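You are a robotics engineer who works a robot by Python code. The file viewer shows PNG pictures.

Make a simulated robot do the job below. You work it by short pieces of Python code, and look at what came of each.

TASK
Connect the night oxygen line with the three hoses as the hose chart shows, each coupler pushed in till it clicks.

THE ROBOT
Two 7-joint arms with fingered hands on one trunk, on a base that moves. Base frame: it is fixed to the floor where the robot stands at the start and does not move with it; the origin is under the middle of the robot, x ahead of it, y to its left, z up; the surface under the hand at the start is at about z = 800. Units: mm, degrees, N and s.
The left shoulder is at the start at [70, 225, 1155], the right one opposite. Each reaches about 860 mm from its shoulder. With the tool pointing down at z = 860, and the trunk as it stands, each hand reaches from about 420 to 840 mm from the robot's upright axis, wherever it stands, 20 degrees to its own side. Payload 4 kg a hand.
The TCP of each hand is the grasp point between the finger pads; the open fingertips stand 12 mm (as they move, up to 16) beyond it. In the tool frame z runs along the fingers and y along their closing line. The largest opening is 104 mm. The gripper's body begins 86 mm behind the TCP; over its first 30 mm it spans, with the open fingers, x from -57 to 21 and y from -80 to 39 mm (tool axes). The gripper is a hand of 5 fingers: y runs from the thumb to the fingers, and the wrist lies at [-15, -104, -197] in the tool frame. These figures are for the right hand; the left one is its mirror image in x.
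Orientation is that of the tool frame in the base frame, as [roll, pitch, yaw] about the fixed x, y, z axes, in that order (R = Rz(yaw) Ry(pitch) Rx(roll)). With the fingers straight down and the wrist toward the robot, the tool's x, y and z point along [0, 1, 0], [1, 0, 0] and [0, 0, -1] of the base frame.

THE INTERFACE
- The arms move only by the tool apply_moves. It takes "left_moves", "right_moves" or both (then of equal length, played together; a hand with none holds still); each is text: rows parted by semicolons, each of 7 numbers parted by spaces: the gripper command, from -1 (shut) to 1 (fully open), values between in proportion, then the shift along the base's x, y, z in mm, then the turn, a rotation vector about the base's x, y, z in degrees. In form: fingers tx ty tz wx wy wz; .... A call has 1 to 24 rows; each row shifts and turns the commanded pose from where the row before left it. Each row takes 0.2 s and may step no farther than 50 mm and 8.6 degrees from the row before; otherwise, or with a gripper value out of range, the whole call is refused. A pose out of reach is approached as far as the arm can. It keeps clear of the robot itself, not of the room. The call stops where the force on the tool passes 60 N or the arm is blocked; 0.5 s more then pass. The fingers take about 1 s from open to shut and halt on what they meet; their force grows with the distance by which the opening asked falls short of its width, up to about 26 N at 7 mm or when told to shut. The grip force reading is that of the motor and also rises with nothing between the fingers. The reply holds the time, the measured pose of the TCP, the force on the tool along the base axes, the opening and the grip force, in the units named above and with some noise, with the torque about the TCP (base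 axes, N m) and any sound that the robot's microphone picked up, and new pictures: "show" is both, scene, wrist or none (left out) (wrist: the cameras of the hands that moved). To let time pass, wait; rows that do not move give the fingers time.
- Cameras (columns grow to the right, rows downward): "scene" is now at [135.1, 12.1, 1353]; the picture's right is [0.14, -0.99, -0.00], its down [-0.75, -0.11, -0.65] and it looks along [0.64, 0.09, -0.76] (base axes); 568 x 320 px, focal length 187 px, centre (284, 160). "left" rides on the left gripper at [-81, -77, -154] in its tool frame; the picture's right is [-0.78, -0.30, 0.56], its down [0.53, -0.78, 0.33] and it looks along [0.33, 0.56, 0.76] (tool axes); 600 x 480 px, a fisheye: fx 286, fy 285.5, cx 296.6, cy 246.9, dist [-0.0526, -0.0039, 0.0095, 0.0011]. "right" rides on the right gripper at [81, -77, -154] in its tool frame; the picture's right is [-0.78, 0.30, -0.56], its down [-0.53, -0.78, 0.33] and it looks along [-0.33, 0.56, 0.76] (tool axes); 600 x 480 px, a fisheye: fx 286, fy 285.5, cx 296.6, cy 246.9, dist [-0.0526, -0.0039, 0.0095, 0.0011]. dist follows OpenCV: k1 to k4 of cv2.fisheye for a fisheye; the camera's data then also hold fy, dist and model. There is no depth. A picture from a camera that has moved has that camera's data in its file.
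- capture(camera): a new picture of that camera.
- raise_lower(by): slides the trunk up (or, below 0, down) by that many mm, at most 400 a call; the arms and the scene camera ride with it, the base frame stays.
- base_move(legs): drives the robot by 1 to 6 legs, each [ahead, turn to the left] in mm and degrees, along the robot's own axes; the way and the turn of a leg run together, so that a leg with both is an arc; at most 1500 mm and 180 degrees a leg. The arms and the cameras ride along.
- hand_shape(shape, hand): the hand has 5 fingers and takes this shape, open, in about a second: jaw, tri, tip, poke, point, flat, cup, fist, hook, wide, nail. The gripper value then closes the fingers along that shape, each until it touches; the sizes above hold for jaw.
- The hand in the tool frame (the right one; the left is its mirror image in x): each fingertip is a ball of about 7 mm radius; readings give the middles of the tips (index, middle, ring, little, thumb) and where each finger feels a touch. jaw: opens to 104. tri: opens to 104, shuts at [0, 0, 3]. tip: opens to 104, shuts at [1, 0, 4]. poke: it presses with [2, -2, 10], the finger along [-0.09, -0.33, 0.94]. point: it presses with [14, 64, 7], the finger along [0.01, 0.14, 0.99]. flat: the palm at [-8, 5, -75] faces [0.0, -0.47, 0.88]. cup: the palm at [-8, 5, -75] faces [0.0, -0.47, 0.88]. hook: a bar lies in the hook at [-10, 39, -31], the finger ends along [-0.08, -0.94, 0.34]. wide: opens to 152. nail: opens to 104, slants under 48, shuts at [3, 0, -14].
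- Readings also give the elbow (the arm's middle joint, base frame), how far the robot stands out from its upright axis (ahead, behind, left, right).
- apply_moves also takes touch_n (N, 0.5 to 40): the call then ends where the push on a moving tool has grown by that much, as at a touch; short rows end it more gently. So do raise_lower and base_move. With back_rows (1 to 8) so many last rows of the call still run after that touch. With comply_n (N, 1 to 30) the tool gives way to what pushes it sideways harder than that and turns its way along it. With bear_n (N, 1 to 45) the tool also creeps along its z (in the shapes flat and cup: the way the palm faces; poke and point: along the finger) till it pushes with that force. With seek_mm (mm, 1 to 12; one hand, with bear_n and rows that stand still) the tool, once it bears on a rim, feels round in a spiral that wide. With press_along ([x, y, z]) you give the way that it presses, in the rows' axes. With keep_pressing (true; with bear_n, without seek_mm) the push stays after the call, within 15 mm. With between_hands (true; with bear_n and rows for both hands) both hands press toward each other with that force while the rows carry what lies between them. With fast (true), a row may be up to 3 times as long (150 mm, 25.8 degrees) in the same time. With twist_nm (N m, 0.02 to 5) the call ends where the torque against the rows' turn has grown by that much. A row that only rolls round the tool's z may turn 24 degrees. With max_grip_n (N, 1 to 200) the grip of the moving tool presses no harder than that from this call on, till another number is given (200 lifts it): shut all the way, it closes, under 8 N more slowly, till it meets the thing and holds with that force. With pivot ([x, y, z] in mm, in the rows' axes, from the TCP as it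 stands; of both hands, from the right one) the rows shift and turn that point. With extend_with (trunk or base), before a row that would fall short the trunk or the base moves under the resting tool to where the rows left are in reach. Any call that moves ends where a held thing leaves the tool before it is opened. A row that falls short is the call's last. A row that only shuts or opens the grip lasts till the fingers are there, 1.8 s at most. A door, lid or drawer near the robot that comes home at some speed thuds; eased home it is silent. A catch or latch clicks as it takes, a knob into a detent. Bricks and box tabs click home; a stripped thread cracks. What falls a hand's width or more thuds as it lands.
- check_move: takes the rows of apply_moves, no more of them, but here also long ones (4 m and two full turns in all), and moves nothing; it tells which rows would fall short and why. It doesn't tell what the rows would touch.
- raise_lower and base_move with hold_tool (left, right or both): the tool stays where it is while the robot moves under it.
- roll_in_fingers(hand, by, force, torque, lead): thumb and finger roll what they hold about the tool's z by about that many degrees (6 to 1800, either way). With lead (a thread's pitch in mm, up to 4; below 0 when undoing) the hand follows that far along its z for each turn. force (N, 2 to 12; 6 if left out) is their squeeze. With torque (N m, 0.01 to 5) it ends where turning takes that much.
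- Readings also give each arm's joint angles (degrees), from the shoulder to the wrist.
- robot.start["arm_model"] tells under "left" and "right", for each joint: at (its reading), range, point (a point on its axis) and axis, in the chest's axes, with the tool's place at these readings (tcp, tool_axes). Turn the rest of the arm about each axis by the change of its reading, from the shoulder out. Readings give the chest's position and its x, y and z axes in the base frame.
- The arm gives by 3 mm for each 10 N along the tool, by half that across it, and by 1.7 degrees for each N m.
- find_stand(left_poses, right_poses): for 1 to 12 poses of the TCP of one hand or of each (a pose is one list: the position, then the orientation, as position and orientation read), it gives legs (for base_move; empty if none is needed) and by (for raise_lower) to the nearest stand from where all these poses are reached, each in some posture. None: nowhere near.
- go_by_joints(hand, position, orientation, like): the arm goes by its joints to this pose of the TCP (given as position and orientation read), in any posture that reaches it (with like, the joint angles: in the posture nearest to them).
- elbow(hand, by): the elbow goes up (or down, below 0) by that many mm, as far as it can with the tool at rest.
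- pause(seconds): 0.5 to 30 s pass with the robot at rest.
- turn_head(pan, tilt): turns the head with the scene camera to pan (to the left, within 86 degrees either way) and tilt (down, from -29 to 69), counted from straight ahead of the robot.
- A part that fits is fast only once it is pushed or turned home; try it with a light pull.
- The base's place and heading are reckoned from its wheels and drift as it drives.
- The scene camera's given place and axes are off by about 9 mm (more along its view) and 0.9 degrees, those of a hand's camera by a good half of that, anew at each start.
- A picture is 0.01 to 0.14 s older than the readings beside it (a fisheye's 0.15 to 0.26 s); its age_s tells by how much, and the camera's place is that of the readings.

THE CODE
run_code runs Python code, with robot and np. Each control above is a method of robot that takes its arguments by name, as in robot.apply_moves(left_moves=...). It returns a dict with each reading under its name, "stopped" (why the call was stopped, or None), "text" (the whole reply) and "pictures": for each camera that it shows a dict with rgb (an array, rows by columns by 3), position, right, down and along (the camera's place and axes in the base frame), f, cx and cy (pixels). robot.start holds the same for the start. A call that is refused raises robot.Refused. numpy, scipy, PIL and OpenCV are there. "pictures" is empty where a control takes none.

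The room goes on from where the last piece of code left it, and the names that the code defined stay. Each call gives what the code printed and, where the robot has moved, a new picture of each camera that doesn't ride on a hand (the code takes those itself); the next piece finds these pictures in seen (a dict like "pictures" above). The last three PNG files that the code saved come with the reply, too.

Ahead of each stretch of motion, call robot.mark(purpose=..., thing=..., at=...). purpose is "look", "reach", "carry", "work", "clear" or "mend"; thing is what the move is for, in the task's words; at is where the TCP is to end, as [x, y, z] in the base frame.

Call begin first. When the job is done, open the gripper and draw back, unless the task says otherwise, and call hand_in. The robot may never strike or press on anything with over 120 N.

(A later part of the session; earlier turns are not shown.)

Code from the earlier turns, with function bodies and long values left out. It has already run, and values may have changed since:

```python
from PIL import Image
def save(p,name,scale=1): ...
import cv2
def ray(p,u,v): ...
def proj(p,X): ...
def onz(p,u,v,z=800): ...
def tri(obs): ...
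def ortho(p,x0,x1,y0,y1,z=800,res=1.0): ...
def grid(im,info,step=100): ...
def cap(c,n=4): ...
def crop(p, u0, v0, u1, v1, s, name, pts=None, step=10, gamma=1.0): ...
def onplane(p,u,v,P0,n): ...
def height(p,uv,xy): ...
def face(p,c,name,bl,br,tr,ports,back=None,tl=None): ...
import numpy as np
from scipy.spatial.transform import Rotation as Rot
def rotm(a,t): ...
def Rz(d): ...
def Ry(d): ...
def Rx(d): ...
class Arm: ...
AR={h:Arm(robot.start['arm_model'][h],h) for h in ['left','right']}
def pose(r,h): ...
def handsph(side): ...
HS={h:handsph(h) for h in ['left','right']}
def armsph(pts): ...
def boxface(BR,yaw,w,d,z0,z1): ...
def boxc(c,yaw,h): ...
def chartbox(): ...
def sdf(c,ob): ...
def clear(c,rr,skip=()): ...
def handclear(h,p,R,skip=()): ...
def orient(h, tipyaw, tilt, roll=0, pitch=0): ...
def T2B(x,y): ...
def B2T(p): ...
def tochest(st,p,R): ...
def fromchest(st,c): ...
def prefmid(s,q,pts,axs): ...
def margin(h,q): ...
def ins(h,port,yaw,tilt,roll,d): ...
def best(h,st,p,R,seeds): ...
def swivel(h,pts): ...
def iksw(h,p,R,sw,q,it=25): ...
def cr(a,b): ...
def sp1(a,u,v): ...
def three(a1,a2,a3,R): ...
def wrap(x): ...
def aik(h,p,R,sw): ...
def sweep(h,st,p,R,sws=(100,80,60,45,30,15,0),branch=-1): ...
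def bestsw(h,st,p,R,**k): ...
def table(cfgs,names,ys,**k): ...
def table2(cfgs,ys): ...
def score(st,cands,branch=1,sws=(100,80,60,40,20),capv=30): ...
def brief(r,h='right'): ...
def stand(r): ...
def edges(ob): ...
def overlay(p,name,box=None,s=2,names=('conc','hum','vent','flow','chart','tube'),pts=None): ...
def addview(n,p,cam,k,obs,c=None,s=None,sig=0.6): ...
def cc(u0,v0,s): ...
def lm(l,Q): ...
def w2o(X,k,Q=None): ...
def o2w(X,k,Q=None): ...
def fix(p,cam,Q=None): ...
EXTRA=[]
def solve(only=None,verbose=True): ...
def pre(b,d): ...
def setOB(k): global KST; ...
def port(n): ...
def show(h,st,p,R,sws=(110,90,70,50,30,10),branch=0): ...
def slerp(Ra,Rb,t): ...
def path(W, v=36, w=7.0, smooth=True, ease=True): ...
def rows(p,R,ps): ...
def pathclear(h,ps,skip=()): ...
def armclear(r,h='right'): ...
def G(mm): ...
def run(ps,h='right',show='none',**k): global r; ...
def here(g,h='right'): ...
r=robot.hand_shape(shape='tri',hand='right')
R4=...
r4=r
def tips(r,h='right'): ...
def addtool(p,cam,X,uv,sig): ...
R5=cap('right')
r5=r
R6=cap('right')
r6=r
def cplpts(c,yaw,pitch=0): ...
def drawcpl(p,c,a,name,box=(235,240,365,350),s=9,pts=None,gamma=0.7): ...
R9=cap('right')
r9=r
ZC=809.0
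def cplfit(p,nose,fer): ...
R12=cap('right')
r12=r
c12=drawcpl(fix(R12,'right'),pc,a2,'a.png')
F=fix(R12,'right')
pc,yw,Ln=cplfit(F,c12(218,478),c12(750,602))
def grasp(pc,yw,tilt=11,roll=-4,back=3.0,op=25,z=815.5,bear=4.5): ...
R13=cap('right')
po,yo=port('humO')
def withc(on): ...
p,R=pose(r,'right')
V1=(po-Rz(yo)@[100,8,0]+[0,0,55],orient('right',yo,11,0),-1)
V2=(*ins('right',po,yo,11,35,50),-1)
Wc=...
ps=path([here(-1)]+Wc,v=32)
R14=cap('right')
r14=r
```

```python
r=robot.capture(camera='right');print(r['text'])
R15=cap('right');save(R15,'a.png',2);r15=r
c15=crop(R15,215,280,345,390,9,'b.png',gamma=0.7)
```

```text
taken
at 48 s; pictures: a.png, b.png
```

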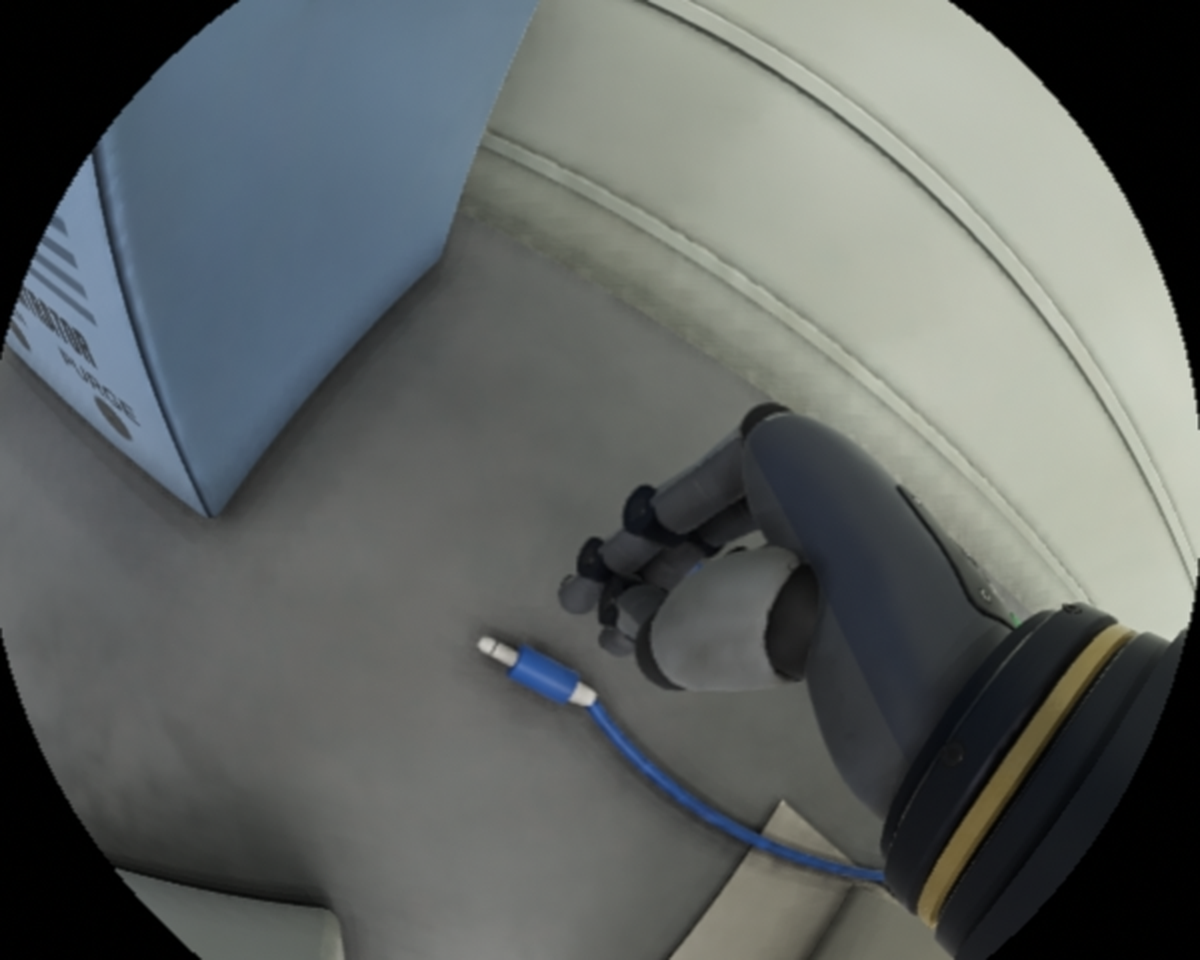

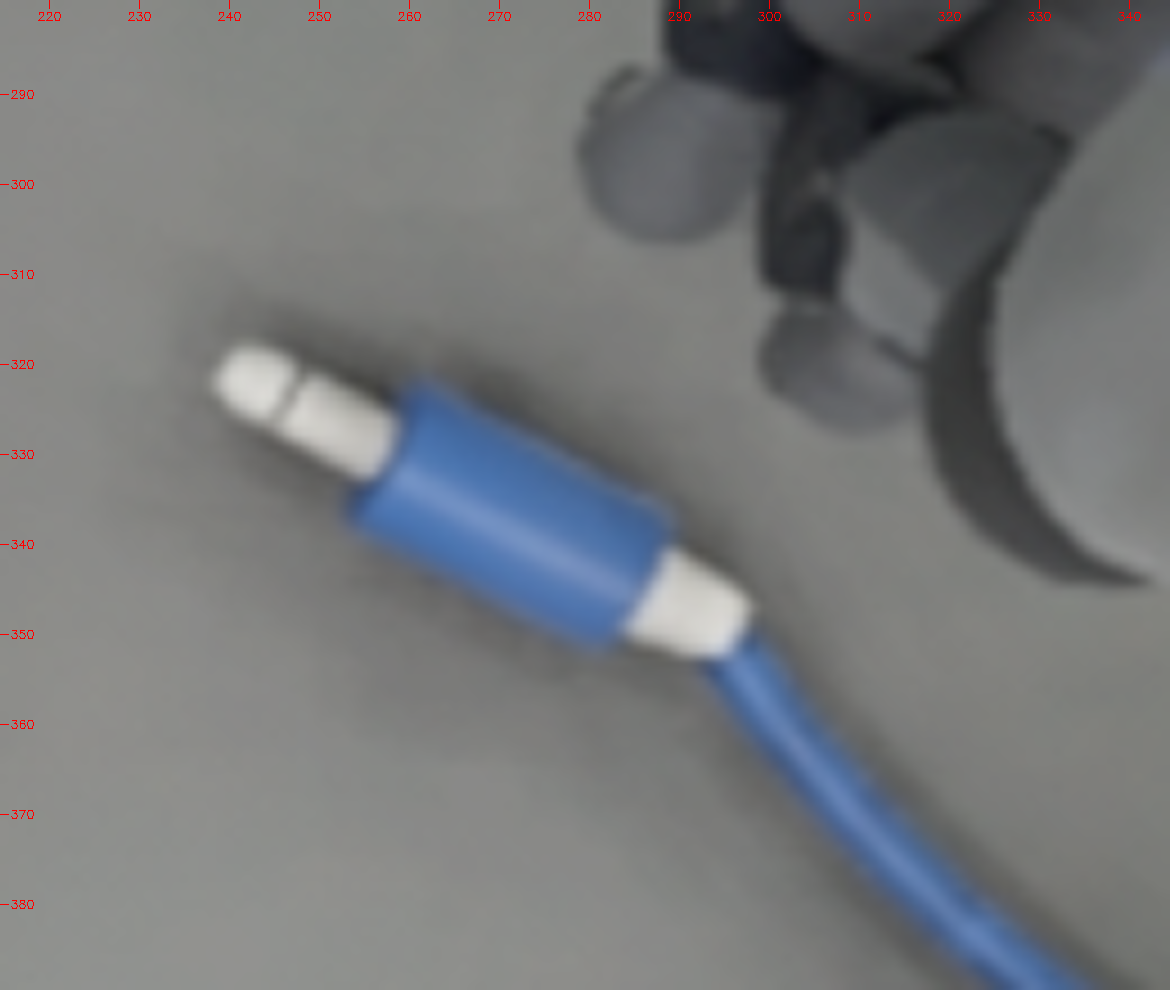

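```python
withc(False)
r=r14
F=fix(R15,'right');pc,yw,Ln=cplfit(F,c15(255,382),c15(692,607));print(pc,yw,Ln)
st=stand(r);q0=np.array(r['right_joint angles'])
Rg=orient('right',yw,8,0);pre_=pc+[0,0,60]
show('right',st,pre_,Rg,sws=(130,120,110,100,90,70,50,35),branch=-1)
print('grasp');show('right',st,pc,Rg,sws=(130,120,110,100,90),branch=-1)
def jpath(h,st,qa,qb,n=20):
    out=[]
    for t in np.linspace(0,1,n):
        q=qa+(qb-qa)*t;p,R,pts,_=AR[h].fk(q);P_=fromchest(st,p);R_=Rz(st[2])@R;c,rr=armsph(pts)
        out.append((P_.round().tolist(),handclear(h,P_,R_)[:2],clear(fromchest(st,c),rr)[:2]))
    return out
qb=sweep('right',st,pre_,Rg,sws=(105,),branch=-1)[0][3]
for a_ in jpath('right',st,q0,qb,12):print(a_)
for d in (70,50,15):
  for ro in (20,35):
    print('humO',d,ro,handclear('right',*ins('right',po,yo,10,ro,d)));show('right',st,*ins('right',po,yo,10,ro,d),sws=(140,125,110),branch=-1)
```

```text
[601.2 198.9 809. ] 81.75991575671388 45.2776628703208
   sw 130 margin 53 clear 36.1 [-13.  43.  30.  87.  49. -59.   5.]
   sw 120 margin 49 clear 53.0 [-17.  49.  26.  87.  53. -53.  10.]
   sw 110 margin 44 clear 67.9 [-22.  55.  22.  87.  57. -47.  16.]
   sw 100 margin 40 clear 75.6 [-26.  62.  18.  87.  60. -41.  21.]
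   sw 90 margin 36 clear 75.7 [-30.  68.  14.  87.  63. -35.  27.]
   sw 70 margin 25 clear 76.5 [-41.  81.   9.  87.  65. -22.  40.]
   sw 50 margin 31 clear 77.9 [-35.  95. -11.  87.  54. -10.  66.]
   sw 35 margin 19 clear 79.5 [-47. 104. -11.  87. -19.  -5. 150.]
grasp
   sw 130 margin 56 clear 9.6 [-10.  40.  25.  79.  49. -51.   0.]
   sw 120 margin 52 clear 21.9 [-14.  46.  20.  79.  53. -46.   6.]
   sw 110 margin 50 clear 34.4 [-16.  52.  14.  79.  56. -40.  11.]
   sw 100 margin 48 clear 46.8 [-18.  58.   7.  79.  59. -35.  17.]
   sw 90 margin 47 clear 51.5 [-19.  64.   0.  79.  61. -29.  23.]
([619.0, 198.0, 855.0], (35.5, 'chart'), (50.2, 'chart'))
([662.0, 241.0, 876.0], (55.4, 'conc'), (71.3, 'chart'))
([697.0, 281.0, 894.0], (22.0, 'conc'), (87.6, 'dome'))
([721.0, 313.0, 907.0], (3.0, 'conc'), (83.3, 'dome'))
([737.0, 335.0, 914.0], (-15.3, 'conc'), (75.8, 'conc'))
([743.0, 345.0, 913.0], (-25.0, 'conc'), (62.5, 'conc'))
([740.0, 342.0, 906.0], (-21.6, 'conc'), (59.4, 'conc'))
([728.0, 329.0, 894.0], (-10.1, 'conc'), (50.8, 'dome'))
([707.0, 306.0, 880.0], (-6.0, 'conc'), (42.1, 'dome'))
([677.0, 275.0, 869.0], (3.9, 'conc'), (42.4, 'dome'))
([641.0, 239.0, 864.0], (37.1, 'conc'), (56.3, 'dome'))
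([601.0, 199.0, 869.0], (47.6, 'chart'), (75.2, 'dome'))
humO 70 20 (28.8, 'dome', 18)
   sw 140 margin 13 clear 137.1 [-35. -10.  64. 130.  23. -85.  42.]
   sw 125 margin 14 clear 144.2 [-46.  -3.  55. 130.  27. -79.  55.]
   sw 110 margin 10 clear 149.8 [-56.   5.  48. 130.  29. -72.  67.]
humO 70 35 (31.5, 'dome', 18)
   sw 140 margin 17 clear 136.3 [-33.  -1.  68. 121.  36. -98.  43.]
   sw 125 margin 22 clear 143.2 [-44.   5.  60. 121.  44. -89.  53.]
   sw 110 margin 11 clear 148.9 [-55.  12.  54. 121.  49. -80.  63.]
humO 50 20 (16.1, 'dome', 18)
   sw 140 margin 14 clear 120.6 [-35.  -7.  59. 130.  22. -85.  47.]
   sw 125 margin 14 clear 127.4 [-46.   1.  52. 130.  26. -80.  60.]
   sw 110 margin 10 clear 132.7 [-56.   9.  45. 130.  28. -73.  73.]
humO 50 35 (19.6, 'dome', 18)
   sw 140 margin 17 clear 119.4 [-33.   2.  64. 121.  36. -98.  47.]
   sw 125 margin 22 clear 126.2 [-44.   8.  57. 121.  43. -89.  57.]
   sw 110 margin 11 clear 131.6 [-55.  15.  51. 121.  49. -79.  67.]
humO 15 20 (6.2, 'hum', 9)
   sw 140 margin 15 clear 91.8 [-35.  -1.  52. 129.  19. -86.  56.]
   sw 125 margin 15 clear 97.9 [-45.   8.  46. 129.  24. -81.  69.]
   sw 110 margin 11 clear 102.7 [-55.  18.  41. 129.  27. -75.  82.]
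humO 15 35 (8.0, 'hum', 9)
   sw 140 margin 18 clear 90.1 [-32.   6.  58. 121.  35. -97.  54.]
   sw 125 margin 23 clear 96.5 [-43.  14.  52. 121.  42. -89.  64.]
   sw 110 margin 13 clear 101.7 [-53.  22.  47. 121.  48. -79.  74.]
at 48 s; pictures: none, as the robot has not moved
```

```python
robot.mark(purpose="mend",thing="blue hose coupler",at=[600.,194.,812.])
r=robot.hand_shape(shape='nail',hand='right');brief(r)
a=Rz(yw)@[1,0,0];Rg=orient('right',yw,7,0);pg=pc-5*a
ps=path([here(1),(np.r_[pg[:2],828.],Rg,G(26))],v=8,w=3)
print(len(ps),pathclear('right',ps),robot.check_move(right_moves=rows(*pose(r,'right'),ps))['text'])
```

```text
t 49.4 stopped: None
 pos [620.5, 198.1, 854.8] ori [180.0, -11.4, 85.3] F [-0.5, -0.1, -0.4] T [0.01, 0.01, -0.01] w 96.1 gf 0.1
 q [99.7, 83.7, -147.7, 78.1, -52.9, 5.7, 173.0] elbow [293.8, 147.1, 1264.9] base [0.4, 631.0, 18.6] chest [4.3, 634.8, 1275.2]
 | right_fingertips: [[3.4, 54.0, 3.5], [-8.7, -5.5, -44.8], [-25.0, -6.2, -59.3], [-36.3, -7.8, -62.6], [0.1, -51.1, 4.0]]
6 (35.9, 'chart', 0, 0) right hand would fall short: row 1, 3, 5 (row 1: joint 3, 7 at its end (1 is at the shoulder); short by 4.0 mm and 1.0 degrees; another posture of the arm reaches the last pose; with extend_with the robot looks for a place from which the rows are in reach)
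right fingertips at the last pose, as now bent (base frame): [[655.0, 188.0, 827.0], [592.0, 182.0, 874.0], [588.0, 164.0, 885.0], [585.0, 154.0, 888.0], [544.0, 203.0, 827.0]]
at 49 s; pictures: scene
```

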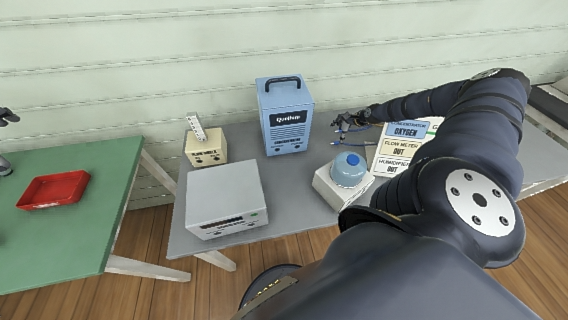

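```python
p,R=pose(r,'right');print(armclear(r))
for sw in range(25,115,6):
    o=sweep('right',st,p,R,sws=(sw,),branch=0);print(sw,[x[3].round().tolist() for x in o],o[0][2], fromchest(st,aik('right',*tochest(st,p,R),sw)[0][1]).round())
```

```text
('arm', (50.6, 'chart', 11), 'hand', (34.6, 'chart', 0), 'swivel', 48, 'margin', -1)
25 [[-64.0, 110.0, -2.0, 78.0, -103.0, -12.0, -120.0], [-64.0, 110.0, -2.0, 78.0, 77.0, 12.0, 60.0]] 52.3 [ 345.  185. 1306.]
31 [[-65.0, 106.0, 3.0, 78.0, -115.0, -8.0, -113.0], [-65.0, 106.0, 3.0, 78.0, 65.0, 8.0, 67.0]] 51.4 [ 332.  174. 1297.]
37 [[-66.0, 103.0, 10.0, 78.0, -140.0, -5.0, -92.0], [-66.0, 103.0, 10.0, 78.0, 40.0, 5.0, 88.0]] 50.6 [ 318.  164. 1288.]
43 [[-71.0, 99.0, 19.0, 78.0, 167.0, -4.0, -43.0], [-71.0, 99.0, 19.0, 78.0, -13.0, 4.0, 137.0]] 49.9 [ 305.  156. 1276.]
49 [[96.0, 84.0, -143.0, 78.0, 126.0, -6.0, -7.0], [96.0, 84.0, -143.0, 78.0, -54.0, 6.0, 173.0]] 49.2 [ 291.  149. 1264.]
55 [[59.0, 86.0, -102.0, 78.0, 109.0, -10.0, 6.0], [59.0, 86.0, -102.0, 78.0, -71.0, 10.0, -174.0]] 48.6 [ 279.  144. 1250.]
61 [[11.0, 85.0, -49.0, 78.0, 100.0, -14.0, 11.0], [11.0, 85.0, -49.0, 78.0, -80.0, 14.0, -169.0]] 48.1 [ 267.  140. 1235.]
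67 [[-9.0, 82.0, -25.0, 78.0, 93.0, -17.0, 13.0], [-9.0, 82.0, -25.0, 78.0, -87.0, 17.0, -167.0]] 47.7 [ 256.  138. 1220.]
73 [[-16.0, 79.0, -13.0, 78.0, 89.0, -21.0, 13.0], [-16.0, 79.0, -13.0, 78.0, -91.0, 21.0, -167.0]] 47.4 [ 245.  138. 1204.]
79 [[-18.0, 75.0, -6.0, 78.0, 85.0, -25.0, 12.0], [-18.0, 75.0, -6.0, 78.0, -95.0, 25.0, -168.0]] 47.1 [ 236.  139. 1187.]
85 [[-19.0, 71.0, -0.0, 78.0, 81.0, -29.0, 11.0], [-19.0, 71.0, -0.0, 78.0, -99.0, 29.0, -169.0]] 47.0 [ 227.  142. 1169.]
91 [[-19.0, 68.0, 4.0, 78.0, 78.0, -33.0, 10.0], [-19.0, 68.0, 4.0, 78.0, -102.0, 33.0, -170.0]] 46.9 [ 220.  147. 1152.]
97 [[-18.0, 64.0, 8.0, 78.0, 74.0, -37.0, 8.0], [-18.0, 64.0, 8.0, 78.0, -106.0, 37.0, -172.0]] 46.9 [ 215.  153. 1135.]
103 [[-16.0, 61.0, 12.0, 78.0, 71.0, -40.0, 6.0], [-16.0, 61.0, 12.0, 78.0, -109.0, 40.0, -174.0]] 46.9 [ 210.  161. 1118.]
109 [[-15.0, 57.0, 15.0, 78.0, 68.0, -44.0, 4.0], [-15.0, 57.0, 15.0, 78.0, -112.0, 44.0, -176.0]] 47.1 [ 207.  170. 1101.]
at 49 s; pictures: none, as the robot has not moved
```

```python
tgt=(np.r_[pg[:2],830.],Rg,G(26))
for mid in [(np.array([619,200,830.]),orient('right',88,11,-4)),(np.array([612,197,838.]),orient('right',88,11,-5)),(np.array([610,197,838.]),orient('right',92,11,-6)),(np.array([610,197,838.]),orient('right',85,12,-8)),(np.array([610,197,838.]),orient('right',88,8,-8)),(np.array([605,195,838.]),orient('right',95,11,-3))]:
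    ps=path([here(1),(*mid,0.3),tgt],v=8,w=3,smooth=False)
    ext=[(p_+[0,0,0],R_,-1) for p_,R_,g in [(pg+[0,0,60],orient('right',70,7,0),0),(np.array([560,195,950.]),orient('right',55,7,10),-1)]]
    print(mid[0],len(ps),pathclear('right',ps),robot.check_move(right_moves=rows(*pose(r,'right'),ps+ext))['text'].split('\n')[0])
```

```text
[619. 200. 830.] 8 (25.3, 'chart', 0, 3) every row is in reach
[612. 197. 838.] 7 (25.3, 'chart', 0, 2) right hand would fall short: row 3 (row 3: the arm can't take that pose from this posture; short by 4.0 mm and 1.0 degrees; another posture of the arm reaches the last pose; with extend_with the robot looks for a place from which the rows are in reach)
[610. 197. 838.] 9 (18.2, 'chart', 0, 3) every row is in reach
[610. 197. 838.] 8 (29.1, 'chart', 1, 3) every row is in reach
[610. 197. 838.] 8 (33.7, 'chart', 1, 3) every row is in reach
[605. 195. 838.] 10 (11.9, 'chart', 0, 3) right hand would fall short: row 9 (row 9: joint 3, 7 at its end (1 is at the shoulder); short by 3.0 mm and 5.0 degrees; another posture of the arm reaches the last pose; with extend_with the robot looks for a place from which the rows are in reach)
at 49 s; pictures: scene
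```

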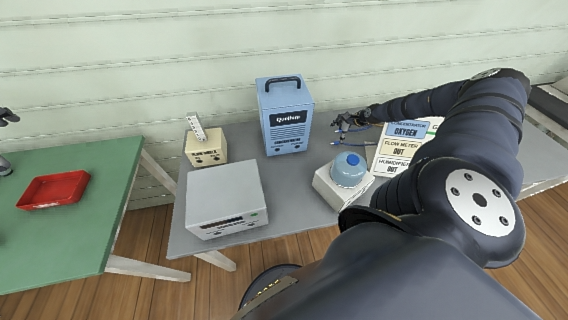

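```python
ps=path([here(1),(np.array([610,197,838.]),orient('right',85,12,-8),0.3),tgt],v=8,w=3,smooth=False)
run(ps);brief(r);print(armclear(r),tips(r))
p,R=pose(r,'right')
for sw in range(40,125,10):
    o=sweep('right',st,p,R,sws=(sw,),branch=0);print(sw,[x[3].round().tolist() for x in o],o[0][2], fromchest(st,aik('right',*tochest(st,p,R),sw)[0][1]).round())
R16=cap('right');r16=r
c16=drawcpl(fix(R16,'right'),pc,a,'a.png')
```

```text
t 54.1 stopped: None
 pos [599.3, 195.8, 832.3] ori [179.7, -6.5, 81.6] F [0.5, -0.2, -0.8] T [-0.03, 0.01, -0.02] w 30.8 gf 0.1
 q [23.8, 86.5, -68.1, 83.4, 47.5, -12.2, 65.5] elbow [268.6, 137.3, 1241.3] base [0.4, 631.0, 18.6] chest [4.2, 636.0, 1274.3]
 | right_fingertips: [[2.0, 21.0, -13.2], [-9.0, -4.1, -46.8], [-24.5, -8.1, -54.9], [-36.8, -8.0, -61.8], [2.1, -24.5, -15.8]]
 | right joints allow a turn about the tool's z of: [150.0, 0.0]
('arm', (65.4, 'chart', 11), 'hand', (45.2, 'chart', 1), 'swivel', 55, 'margin', 60) [[620.1 193.2 845.8]
 [592.9 182.3 877.8]
 [586.5 166.8 884. ]
 [584.7 153.9 889.5]
 [575.  199.7 848.1]]
40 [[-72.0, 100.0, 16.0, 83.0, 0.0, -7.0, 125.0], [-72.0, 100.0, 16.0, 83.0, -180.0, 7.0, -55.0]] 65.9 [ 306.  156. 1276.]
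50 [[77.0, 86.0, -125.0, 83.0, 37.0, -10.0, 80.0], [77.0, 86.0, -125.0, 83.0, -143.0, 10.0, -100.0]] 64.9 [ 281.  144. 1255.]
60 [[-5.0, 84.0, -36.0, 83.0, 53.0, -15.0, 57.0], [-5.0, 84.0, -36.0, 83.0, -127.0, 15.0, -123.0]] 64.1 [ 258.  137. 1230.]
70 [[-22.0, 78.0, -11.0, 83.0, 58.0, -20.0, 44.0], [-22.0, 78.0, -11.0, 83.0, -122.0, 20.0, -136.0]] 63.6 [ 237.  135. 1203.]
80 [[-25.0, 72.0, -1.0, 83.0, 59.0, -26.0, 35.0], [-25.0, 72.0, -1.0, 83.0, -121.0, 26.0, -145.0]] 63.4 [ 219.  138. 1174.]
90 [[-24.0, 66.0, 6.0, 83.0, 58.0, -32.0, 27.0], [-24.0, 66.0, 6.0, 83.0, -122.0, 32.0, -153.0]] 63.4 [ 204.  146. 1144.]
100 [[-22.0, 59.0, 12.0, 83.0, 56.0, -38.0, 21.0], [-22.0, 59.0, 12.0, 83.0, -124.0, 38.0, -159.0]] 58.5 [ 192.  159. 1115.]
110 [[-19.0, 53.0, 17.0, 83.0, 53.0, -43.0, 15.0], [-19.0, 53.0, 17.0, 83.0, -127.0, 43.0, -165.0]] 44.9 [ 185.  176. 1086.]
120 [[-16.0, 47.0, 22.0, 83.0, 50.0, -49.0, 9.0], [-16.0, 47.0, 22.0, 83.0, -130.0, 49.0, -171.0]] 30.9 [ 181.  197. 1059.]
at 54 s; pictures: scene, a.png
```

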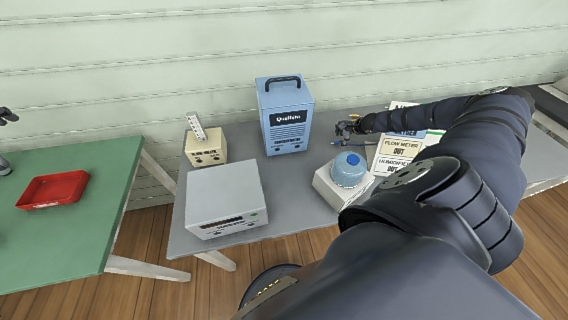

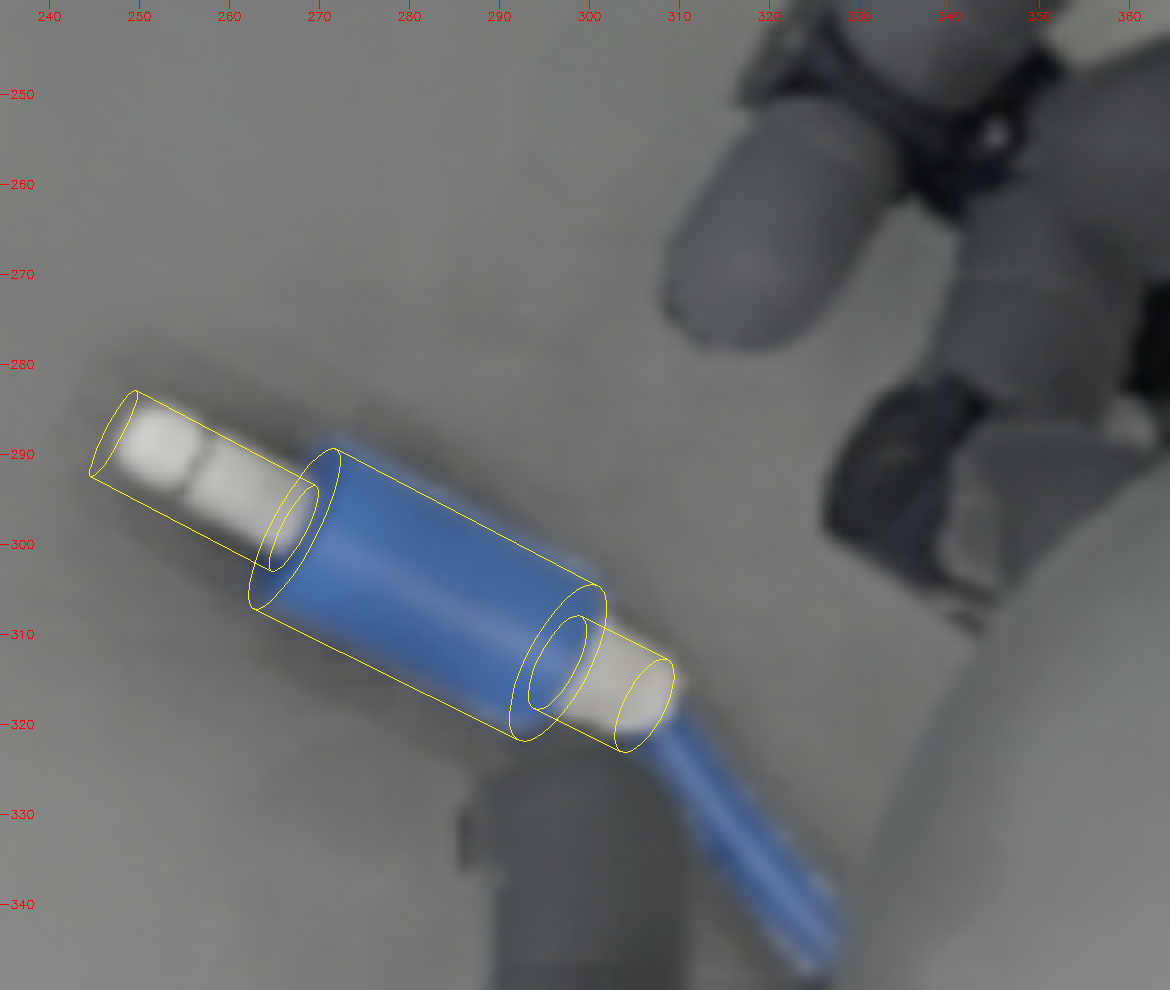

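```python
pc,yw,Ln=cplfit(fix(R16,'right'),c16(158,447),c16(622,675));print(pc,yw,Ln)
r=robot.elbow(hand='right',by=-125);brief(r);print(armclear(r))
def pinch(r,h='right'):
    t=np.array(r[h+'_fingertips']);return (t[0]+t[4])/2
def nailgrasp(pc,yw,tilt=8,roll=-1.5,back=5.0,op=26,h='right',mg=6,hover=5):
    a=Rz(yw)@[1,0,0];Rg=orient(h,yw,tilt,roll);pp=pinch(r,h)
    c=pc-back*a;c[2]=ZC-0.5+hover;pg=c-Rg@pp
    ps=path([here(G(op),h),(pg,Rg,G(op))],v=14,w=6,smooth=False);print(pathclear(h,ps))
    run(ps,h)
    if r['stopped']: brief(r,h);return
    p,R=pose(r,h)
    run([(p,R,G(op))]*4,h,bear_n=3,press_along=[0,0,-1]);brief(r,h);print(tips(r,h)[[0,4]])
    return pg
pg=nailgrasp(pc,yw)
R17=cap('right');r17=r
c17=drawcpl(fix(R17,'right'),pc,Rz(yw)@[1,0,0],'a.png',box=(250,240,380,350))
```

```text
[602.4 198.5 809. ] 82.84446013891493 45.28421674531359
t 56.4 stopped: None
 pos [599.4, 195.6, 832.5] ori [179.9, -6.5, 81.5] F [0.5, 0.2, -0.5] T [-0.02, 0.01, -0.02] w 27.1 gf 0.1
 q [-22.5, 61.1, 10.1, 83.1, 57.0, -36.2, 22.3] elbow [193.9, 153.6, 1122.0] base [0.4, 631.0, 18.6] chest [4.9, 634.8, 1275.9]
 | right_fingertips: [[1.9, 21.0, -14.1], [-9.0, -4.1, -46.8], [-25.4, -6.4, -55.3], [-35.2, -7.7, -62.8], [2.1, -21.5, -14.8]]
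('arm', (63.1, 'dome', 9), 'hand', (45.3, 'chart', 1), 'swivel', 97, 'margin', 44)
(31.8, 'chart', 0, 3)
t 58.6 stopped: None
 pos [601.6, 194.5, 793.0] ori [178.8, -7.9, 83.0] F [-0.5, 0.1, -0.2] T [0.02, -0.01, 0.02] w 27.1 gf 0.0
 q [-16.9, 58.0, 4.0, 75.5, 62.1, -30.4, 13.3] elbow [199.9, 166.7, 1104.9] base [0.4, 631.0, 18.6] chest [4.9, 634.7, 1275.9]
 | right_mean force: [0.02, 0.0, 0.14]
 | right_fingertips: [[1.9, 21.0, -14.1], [-9.0, -4.1, -46.8], [-25.4, -6.4, -55.3], [-35.2, -7.7, -62.8], [2.1, -21.5, -14.8]]
 | right joints allow a turn about the tool's z of: [140.0, 0.0]
[[622.1 191.9 807.7]
 [580.  197.3 807.5]]
at 59 s; pictures: scene, a.png
```

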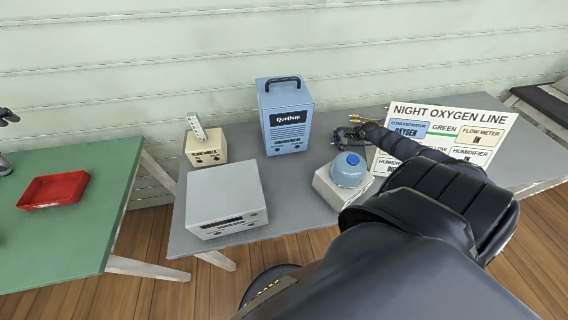

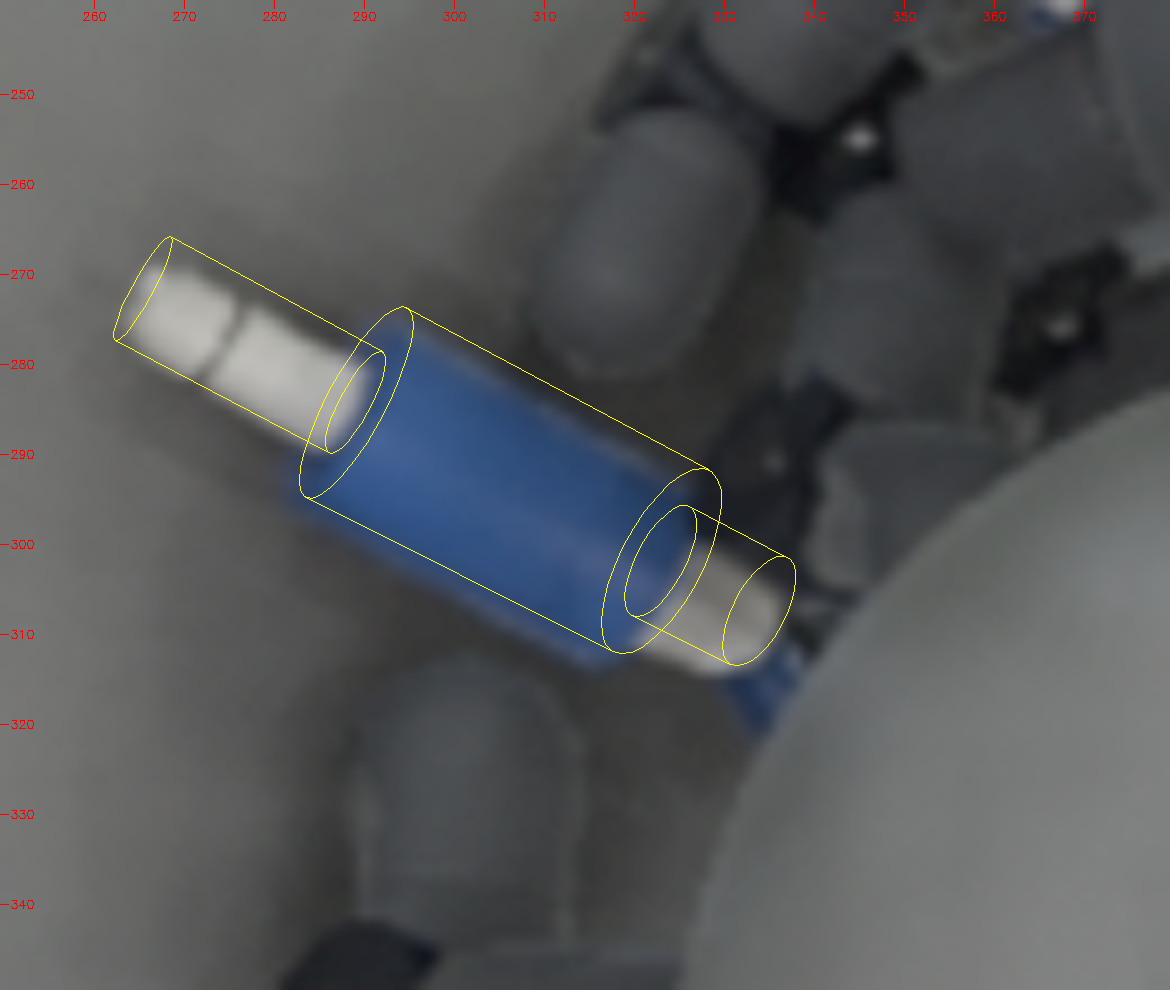

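```python
p,R=pose(r,'right')
run([(p,R,G(26))]*2+[(p,R,-1)]*3,bear_n=3,press_along=[0,0,-1],max_grip_n=6);brief(r);print(tips(r)[[0,4]])
R18=cap('right');r18=r
c18=drawcpl(fix(R18,'right'),pc,Rz(yw)@[1,0,0],'a.png',box=(250,240,380,350))
```

```text
t 60.7 stopped: None
 pos [602.4, 194.7, 793.2] ori [178.8, -7.9, 83.0] F [-0.5, -0.6, 2.2] T [0.05, 0.02, -0.03] w 9.8 gf 6.3
 q [-16.5, 57.8, 3.7, 75.1, 62.1, -30.3, 13.0] elbow [205.2, 167.6, 1100.6] base [0.4, 631.0, 18.6] chest [4.4, 635.1, 1275.9]
 | right_mean force: [-0.74, 0.07, 2.58]
 | right_fingertips: [[4.1, 10.7, -12.9], [-8.7, -4.5, -53.1], [-25.0, -7.7, -61.2], [-36.7, -7.3, -66.6], [2.5, -14.3, -14.6]]
 | right_touch: [[4.2, 7.3, -13.3], -, -, -, [2.2, -9.4, -12.9]]
 | right joints allow a turn about the tool's z of: [140.0, 0.0]
[[613.  195.7 806.8]
 [588.  197.  807.7]]
at 61 s; pictures: scene, a.png
```

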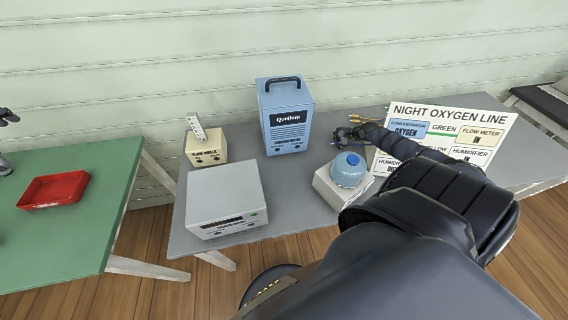

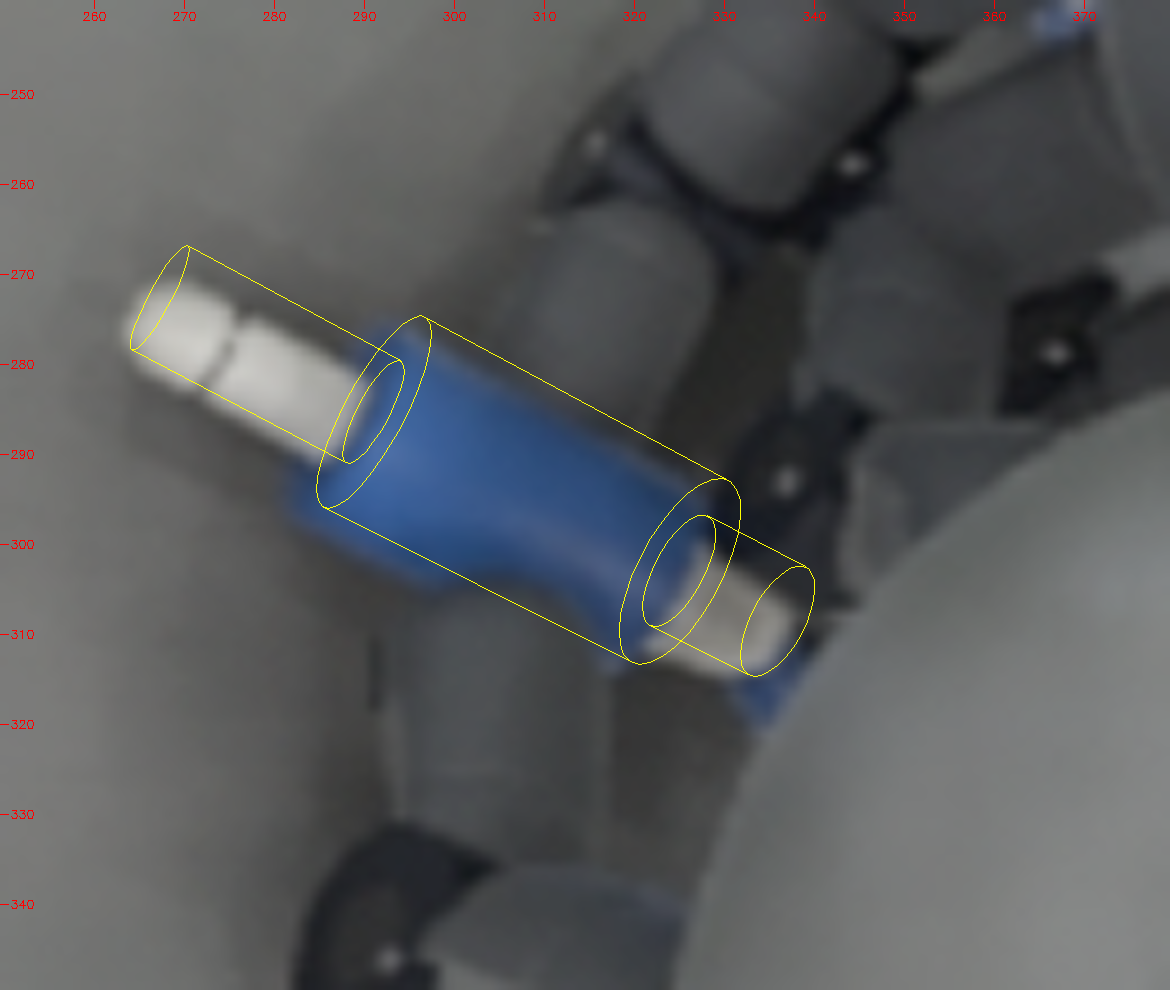

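```python
robot.mark(purpose="carry",thing="blue hose coupler to HUMIDIFIER OUT",at=[280.,228.,826.])
p,R=pose(r,'right')
run([(p+[0,0,6],R,-1),(p+[0,0,14],R,-1)]);brief(r)
BX=(250,240,380,350)
ims=[]
for i in range(3):
    q=cap('right',3);ims.append(cv2.resize(q['rgb'][255:330,255:350],None,fx=5,fy=5,interpolation=cv2.INTER_CUBIC))
r=robot.pause(seconds=2);brief(r)
R19=cap('right',3);ims.append(cv2.resize(R19['rgb'][255:330,255:350],None,fx=5,fy=5,interpolation=cv2.INTER_CUBIC))
Image.fromarray(np.vstack([np.hstack(ims[:2]),np.hstack(ims[2:])])).save('a.png')
```

```text
t 61.6 stopped: None
 pos [601.7, 193.2, 805.2] ori [178.8, -7.9, 83.0] F [0.3, -0.2, -0.3] T [-0.01, -0.03, 0.02] w 9.9 gf 2.6
 q [-18.8, 59.2, 5.7, 77.4, 62.0, -31.3, 14.7] elbow [199.7, 164.4, 1111.4] base [0.4, 631.0, 18.6] chest [4.8, 634.8, 1275.9]
 | right_fingertips: [[3.3, 11.1, -12.8], [-8.7, -3.1, -56.7], [-25.1, -5.3, -63.0], [-36.9, -5.8, -69.2], [2.5, -14.3, -14.6]]
 | right_touch: [[3.3, 5.9, -14.5], -, -, -, [2.9, -8.4, -15.4]]
 | right joints allow a turn about the tool's z of: [150.0, 0.0]
t 63.6 stopped: None
 pos [601.9, 193.2, 805.0] ori [178.8, -7.9, 83.0] F [0.8, -0.2, 0.6] T [-0.02, -0.02, -0.01] w 10.4 gf 2.9
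 q [-18.7, 59.1, 5.7, 77.4, 62.1, -31.3, 14.7] elbow [199.5, 160.8, 1110.6] base [0.4, 631.0, 18.6] chest [4.9, 634.7, 1275.9]
 | right_mean force: [0.02, -0.02, -0.27]
 | right_fingertips: [[3.3, 11.1, -12.8], [-9.2, -3.1, -53.8], [-25.1, -6.5, -61.1], [-36.1, -6.9, -67.3], [3.0, -15.3, -16.3]]
 | right_touch: [[2.9, 6.1, -14.7], -, -, -, [2.9, -9.1, -15.3]]
at 64 s; pictures: scene, a.png
```

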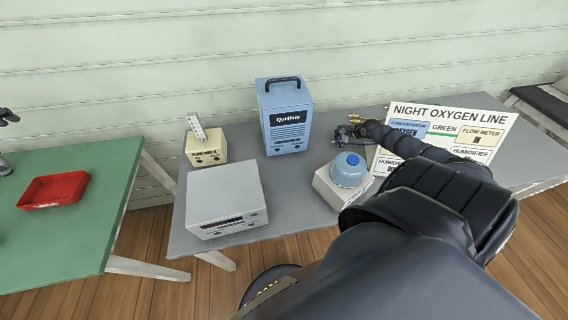

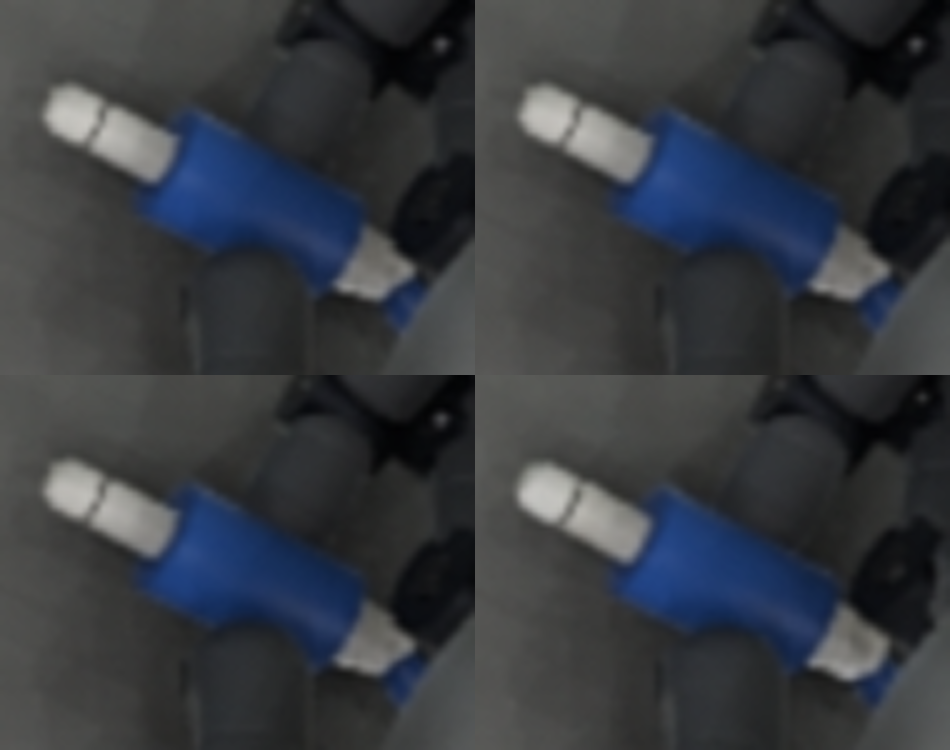

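```python
def strip(n=1,box=(255,255,350,330),s=5):
    q=cap('right',3);return cv2.resize(q['rgb'][box[1]:box[3],box[0]:box[2]],None,fx=s,fy=s,interpolation=cv2.INTER_CUBIC)
p,R=pose(r,'right')
run([(p,R,-1)]*5,max_grip_n=16);brief(r);i1=strip()
r=robot.pause(seconds=2);brief(r);i2=strip()
Image.fromarray(np.hstack([ims[-1],i1,i2])).save('a.png')
```

```text
t 64.7 stopped: None
 pos [601.9, 193.2, 805.0] ori [178.8, -7.9, 83.0] F [0.3, 0.7, 0.3] T [0.01, -0.02, 0.03] w 8.6 gf 7.2
 q [-18.7, 59.2, 5.7, 77.4, 62.1, -31.3, 14.7] elbow [199.5, 160.8, 1110.6] base [0.4, 631.0, 18.6] chest [4.9, 634.7, 1275.9]
 | right_mean force: [-0.19, -0.13, -0.2]
 | right_fingertips: [[3.3, 11.1, -12.8], [-7.4, -3.1, -57.7], [-24.5, -4.0, -64.9], [-36.2, -6.0, -69.6], [1.6, -13.6, -14.8]]
 | right_touch: [[2.4, 5.9, -13.7], -, -, -, [2.3, -9.1, -14.8]]
 | right joints allow a turn about the tool's z of: [150.0, 0.0]
t 66.7 stopped: None
 pos [601.9, 193.2, 805.0] ori [178.8, -7.9, 83.0] F [-0.1, -0.6, -0.2] T [0.0, 0.02, -0.03] w 8.6 gf 7.6
 q [-18.7, 59.1, 5.7, 77.4, 62.1, -31.3, 14.7] elbow [199.5, 160.8, 1110.6] base [0.4, 631.0, 18.6] chest [4.9, 634.7, 1275.9]
 | right_mean force: [-0.09, 0.2, -0.15]
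 | right_fingertips: [[3.3, 11.1, -12.8], [-7.4, -3.1, -57.7], [-24.5, -4.0, -64.9], [-36.2, -6.0, -69.6], [1.6, -13.6, -14.8]]
 | right_touch: [[3.5, 6.2, -13.5], -, -, -, [1.3, -9.4, -14.9]]
at 67 s; pictures: scene, a.png
```

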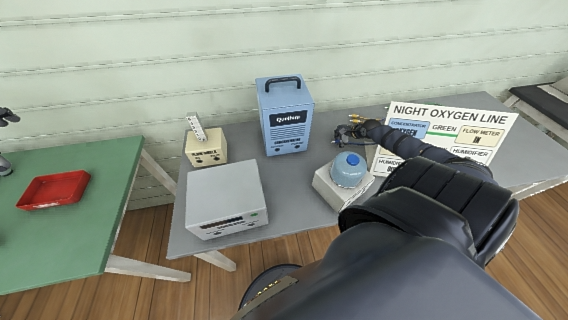

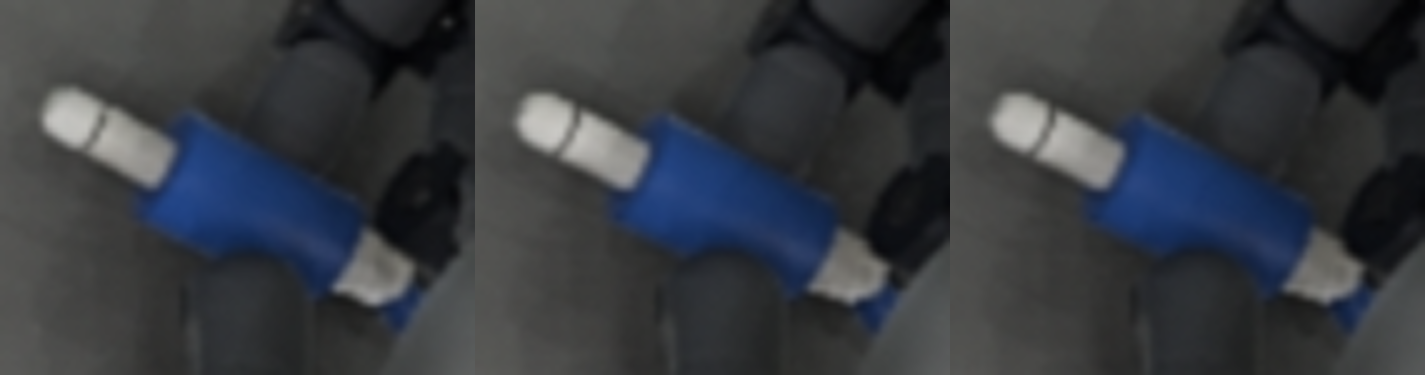

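```python
def totool(r,X,h='right'):
    p,R=pose(r,h);return (np.array(X)-p)@R
def campose(p,cam='right'):
    # camera of a hand, in its tool frame (fixed), from the nominal mount and the fitted correction
    s=1 if cam=='right' else -1
    return fix(dict(p,**CT[cam]),cam)
def camtool(pics,rs,cam):
    out={}
    for k in ('position','right','down','along'):
        out[k]=np.mean([totool(r_,p_[k],cam) if k=='position' else np.array(p_[k])@pose(r_,cam)[1] for p_,r_ in zip(pics,rs)],0)
    M=Rot.from_matrix(np.array([out['right'],out['down'],out['along']]).T).as_matrix();out['right'],out['down'],out['along']=M.T
    return out
CT={'right':camtool([R4,R5,R6,R9,R12,R16,R17,R18],[r4,r5,r6,r9,r12,r16,r17,r18],'right')};print(CT)
Ct=campose(R18);t=np.array(r18['right_fingertips']);pp=(t[0]+t[4])/2;up=pose(r18,'right')[1].T@[0,0,1]
for nm,uv in (('nose',c18(178,338)),('base',c18(335,420)),('fer',c18(722,617))):
    print(nm,onplane(Ct,*uv,pp+up*0.7,up))
print(pp)
R20=cap('right');r20=r;c20=crop(R20,*BX,9,'a.png',gamma=0.7)
PP=np.array([2.4,-1.5,-14.3])
def withc(on):
    for h in HS:
        c,rr=handsph(h)
        if on:
            s=1 if h=='right' else -1
            c=np.vstack([c,[[2*s,0,-14],[26*s,0,-10],[-16*s,0,-16]]]);rr=np.r_[rr,18,9,9]
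        HS[h]=(c,rr)
withc(True)
def at(c,yaw,roll=0,tilt=8,g=-1,pitch=0):
    R=orient('right',yaw,tilt,roll,pitch);return np.array(c,float)-R@PP,R,g
def atport(po,yo,d,roll,dy=0,dz=0,**k): return at(po+Rz(yo)@[-d,dy,dz],yo,roll,**k)
Wc=[at((596,197,870),78),at((545,200,940),52),at((440,186,985),30,5),at((315,175,960),20,15),atport(po,yo,95,20,10,60)]
ps=path([here(-1)]+Wc,v=30);print(len(ps),[handclear('right',*a[:2])[:2] for a in ps])
for w in Wc+[atport(po,yo,90,35),atport(po,yo,18,35)]:
    print(w[0],handclear('right',*w[:2]),[(o[0],round(o[1]),round(o[2])) for o in sweep('right',st,*w[:2],sws=(130,115,100),branch=-1)])
print(robot.check_move(right_moves=rows(*pose(r,'right'),ps+[atport(po,yo,90,35),atport(po,yo,18,35)]))['text'])
```

```text
{'right': {'position': array([  81. ,  -76.3, -154.1]), 'right': array([-0.8,  0.3, -0.6]), 'down': array([-0.5, -0.8,  0.3]), 'along': array([-0.3,  0.6,  0.8])}}
nose [ 32.3  -1.4 -10.4]
base [ 19.9  -1.3 -12.1]
fer [-13.1  -1.1 -16.7]
[  3.3  -1.8 -13.8]
19 [(40.3, 'chart'), (45.2, 'chart'), (53.7, 'chart'), (55.2, 'chart'), (49.5, 'chart'), (40.8, 'chart'), (25.2, 'chart'), (18.1, 'chart'), (33.8, 'chart'), (30.6, 'dome'), (26.0, 'dome'), (20.3, 'dome'), (20.2, 'dome'), (36.3, 'dome'), (40.7, 'hum'), (35.3, 'hum'), (41.1, 'hum'), (55.3, 'hum'), (62.0, 'hum')]
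[597.4 196.3 855.5] (46.9, 'chart', 1) [(130, 53, 27), (115, 46, 49), (100, 40, 71)]
[545.9 198.8 925.5] (42.2, 'chart', 8) [(130, 33, 61), (115, 33, 82), (100, 22, 97)]
[439.8 185.6 970.4] (32.2, 'dome', 14) [(130, 16, 121), (115, 16, 136), (100, 16, 144)]
[313.8 177.  945.6] (47.8, 'dome', 20) [(130, 9, 162), (115, 9, 170), (100, -3, 178)]
[231.7 227.5 885.1] (62.0, 'hum', 20) [(130, 6, 174), (115, 6, 182), (100, -1, 188)]
[238.4 222.8 826.5] (34.6, 'dome', 18) [(130, 23, 150), (115, 15, 156), (100, 4, 160)]
[307.1 244.1 826.5] (-15.0, 'hum', 20) [(130, 24, 88), (115, 17, 93), (100, 7, 97)]
every row is in reach
right fingertips at the last pose, as now bent (base frame): [[313.0, 230.0, 832.0], [301.0, 212.0, 875.0], [284.0, 205.0, 879.0], [272.0, 201.0, 883.0], [306.0, 248.0, 847.0]]
at 67 s; pictures: scene, a.png
```

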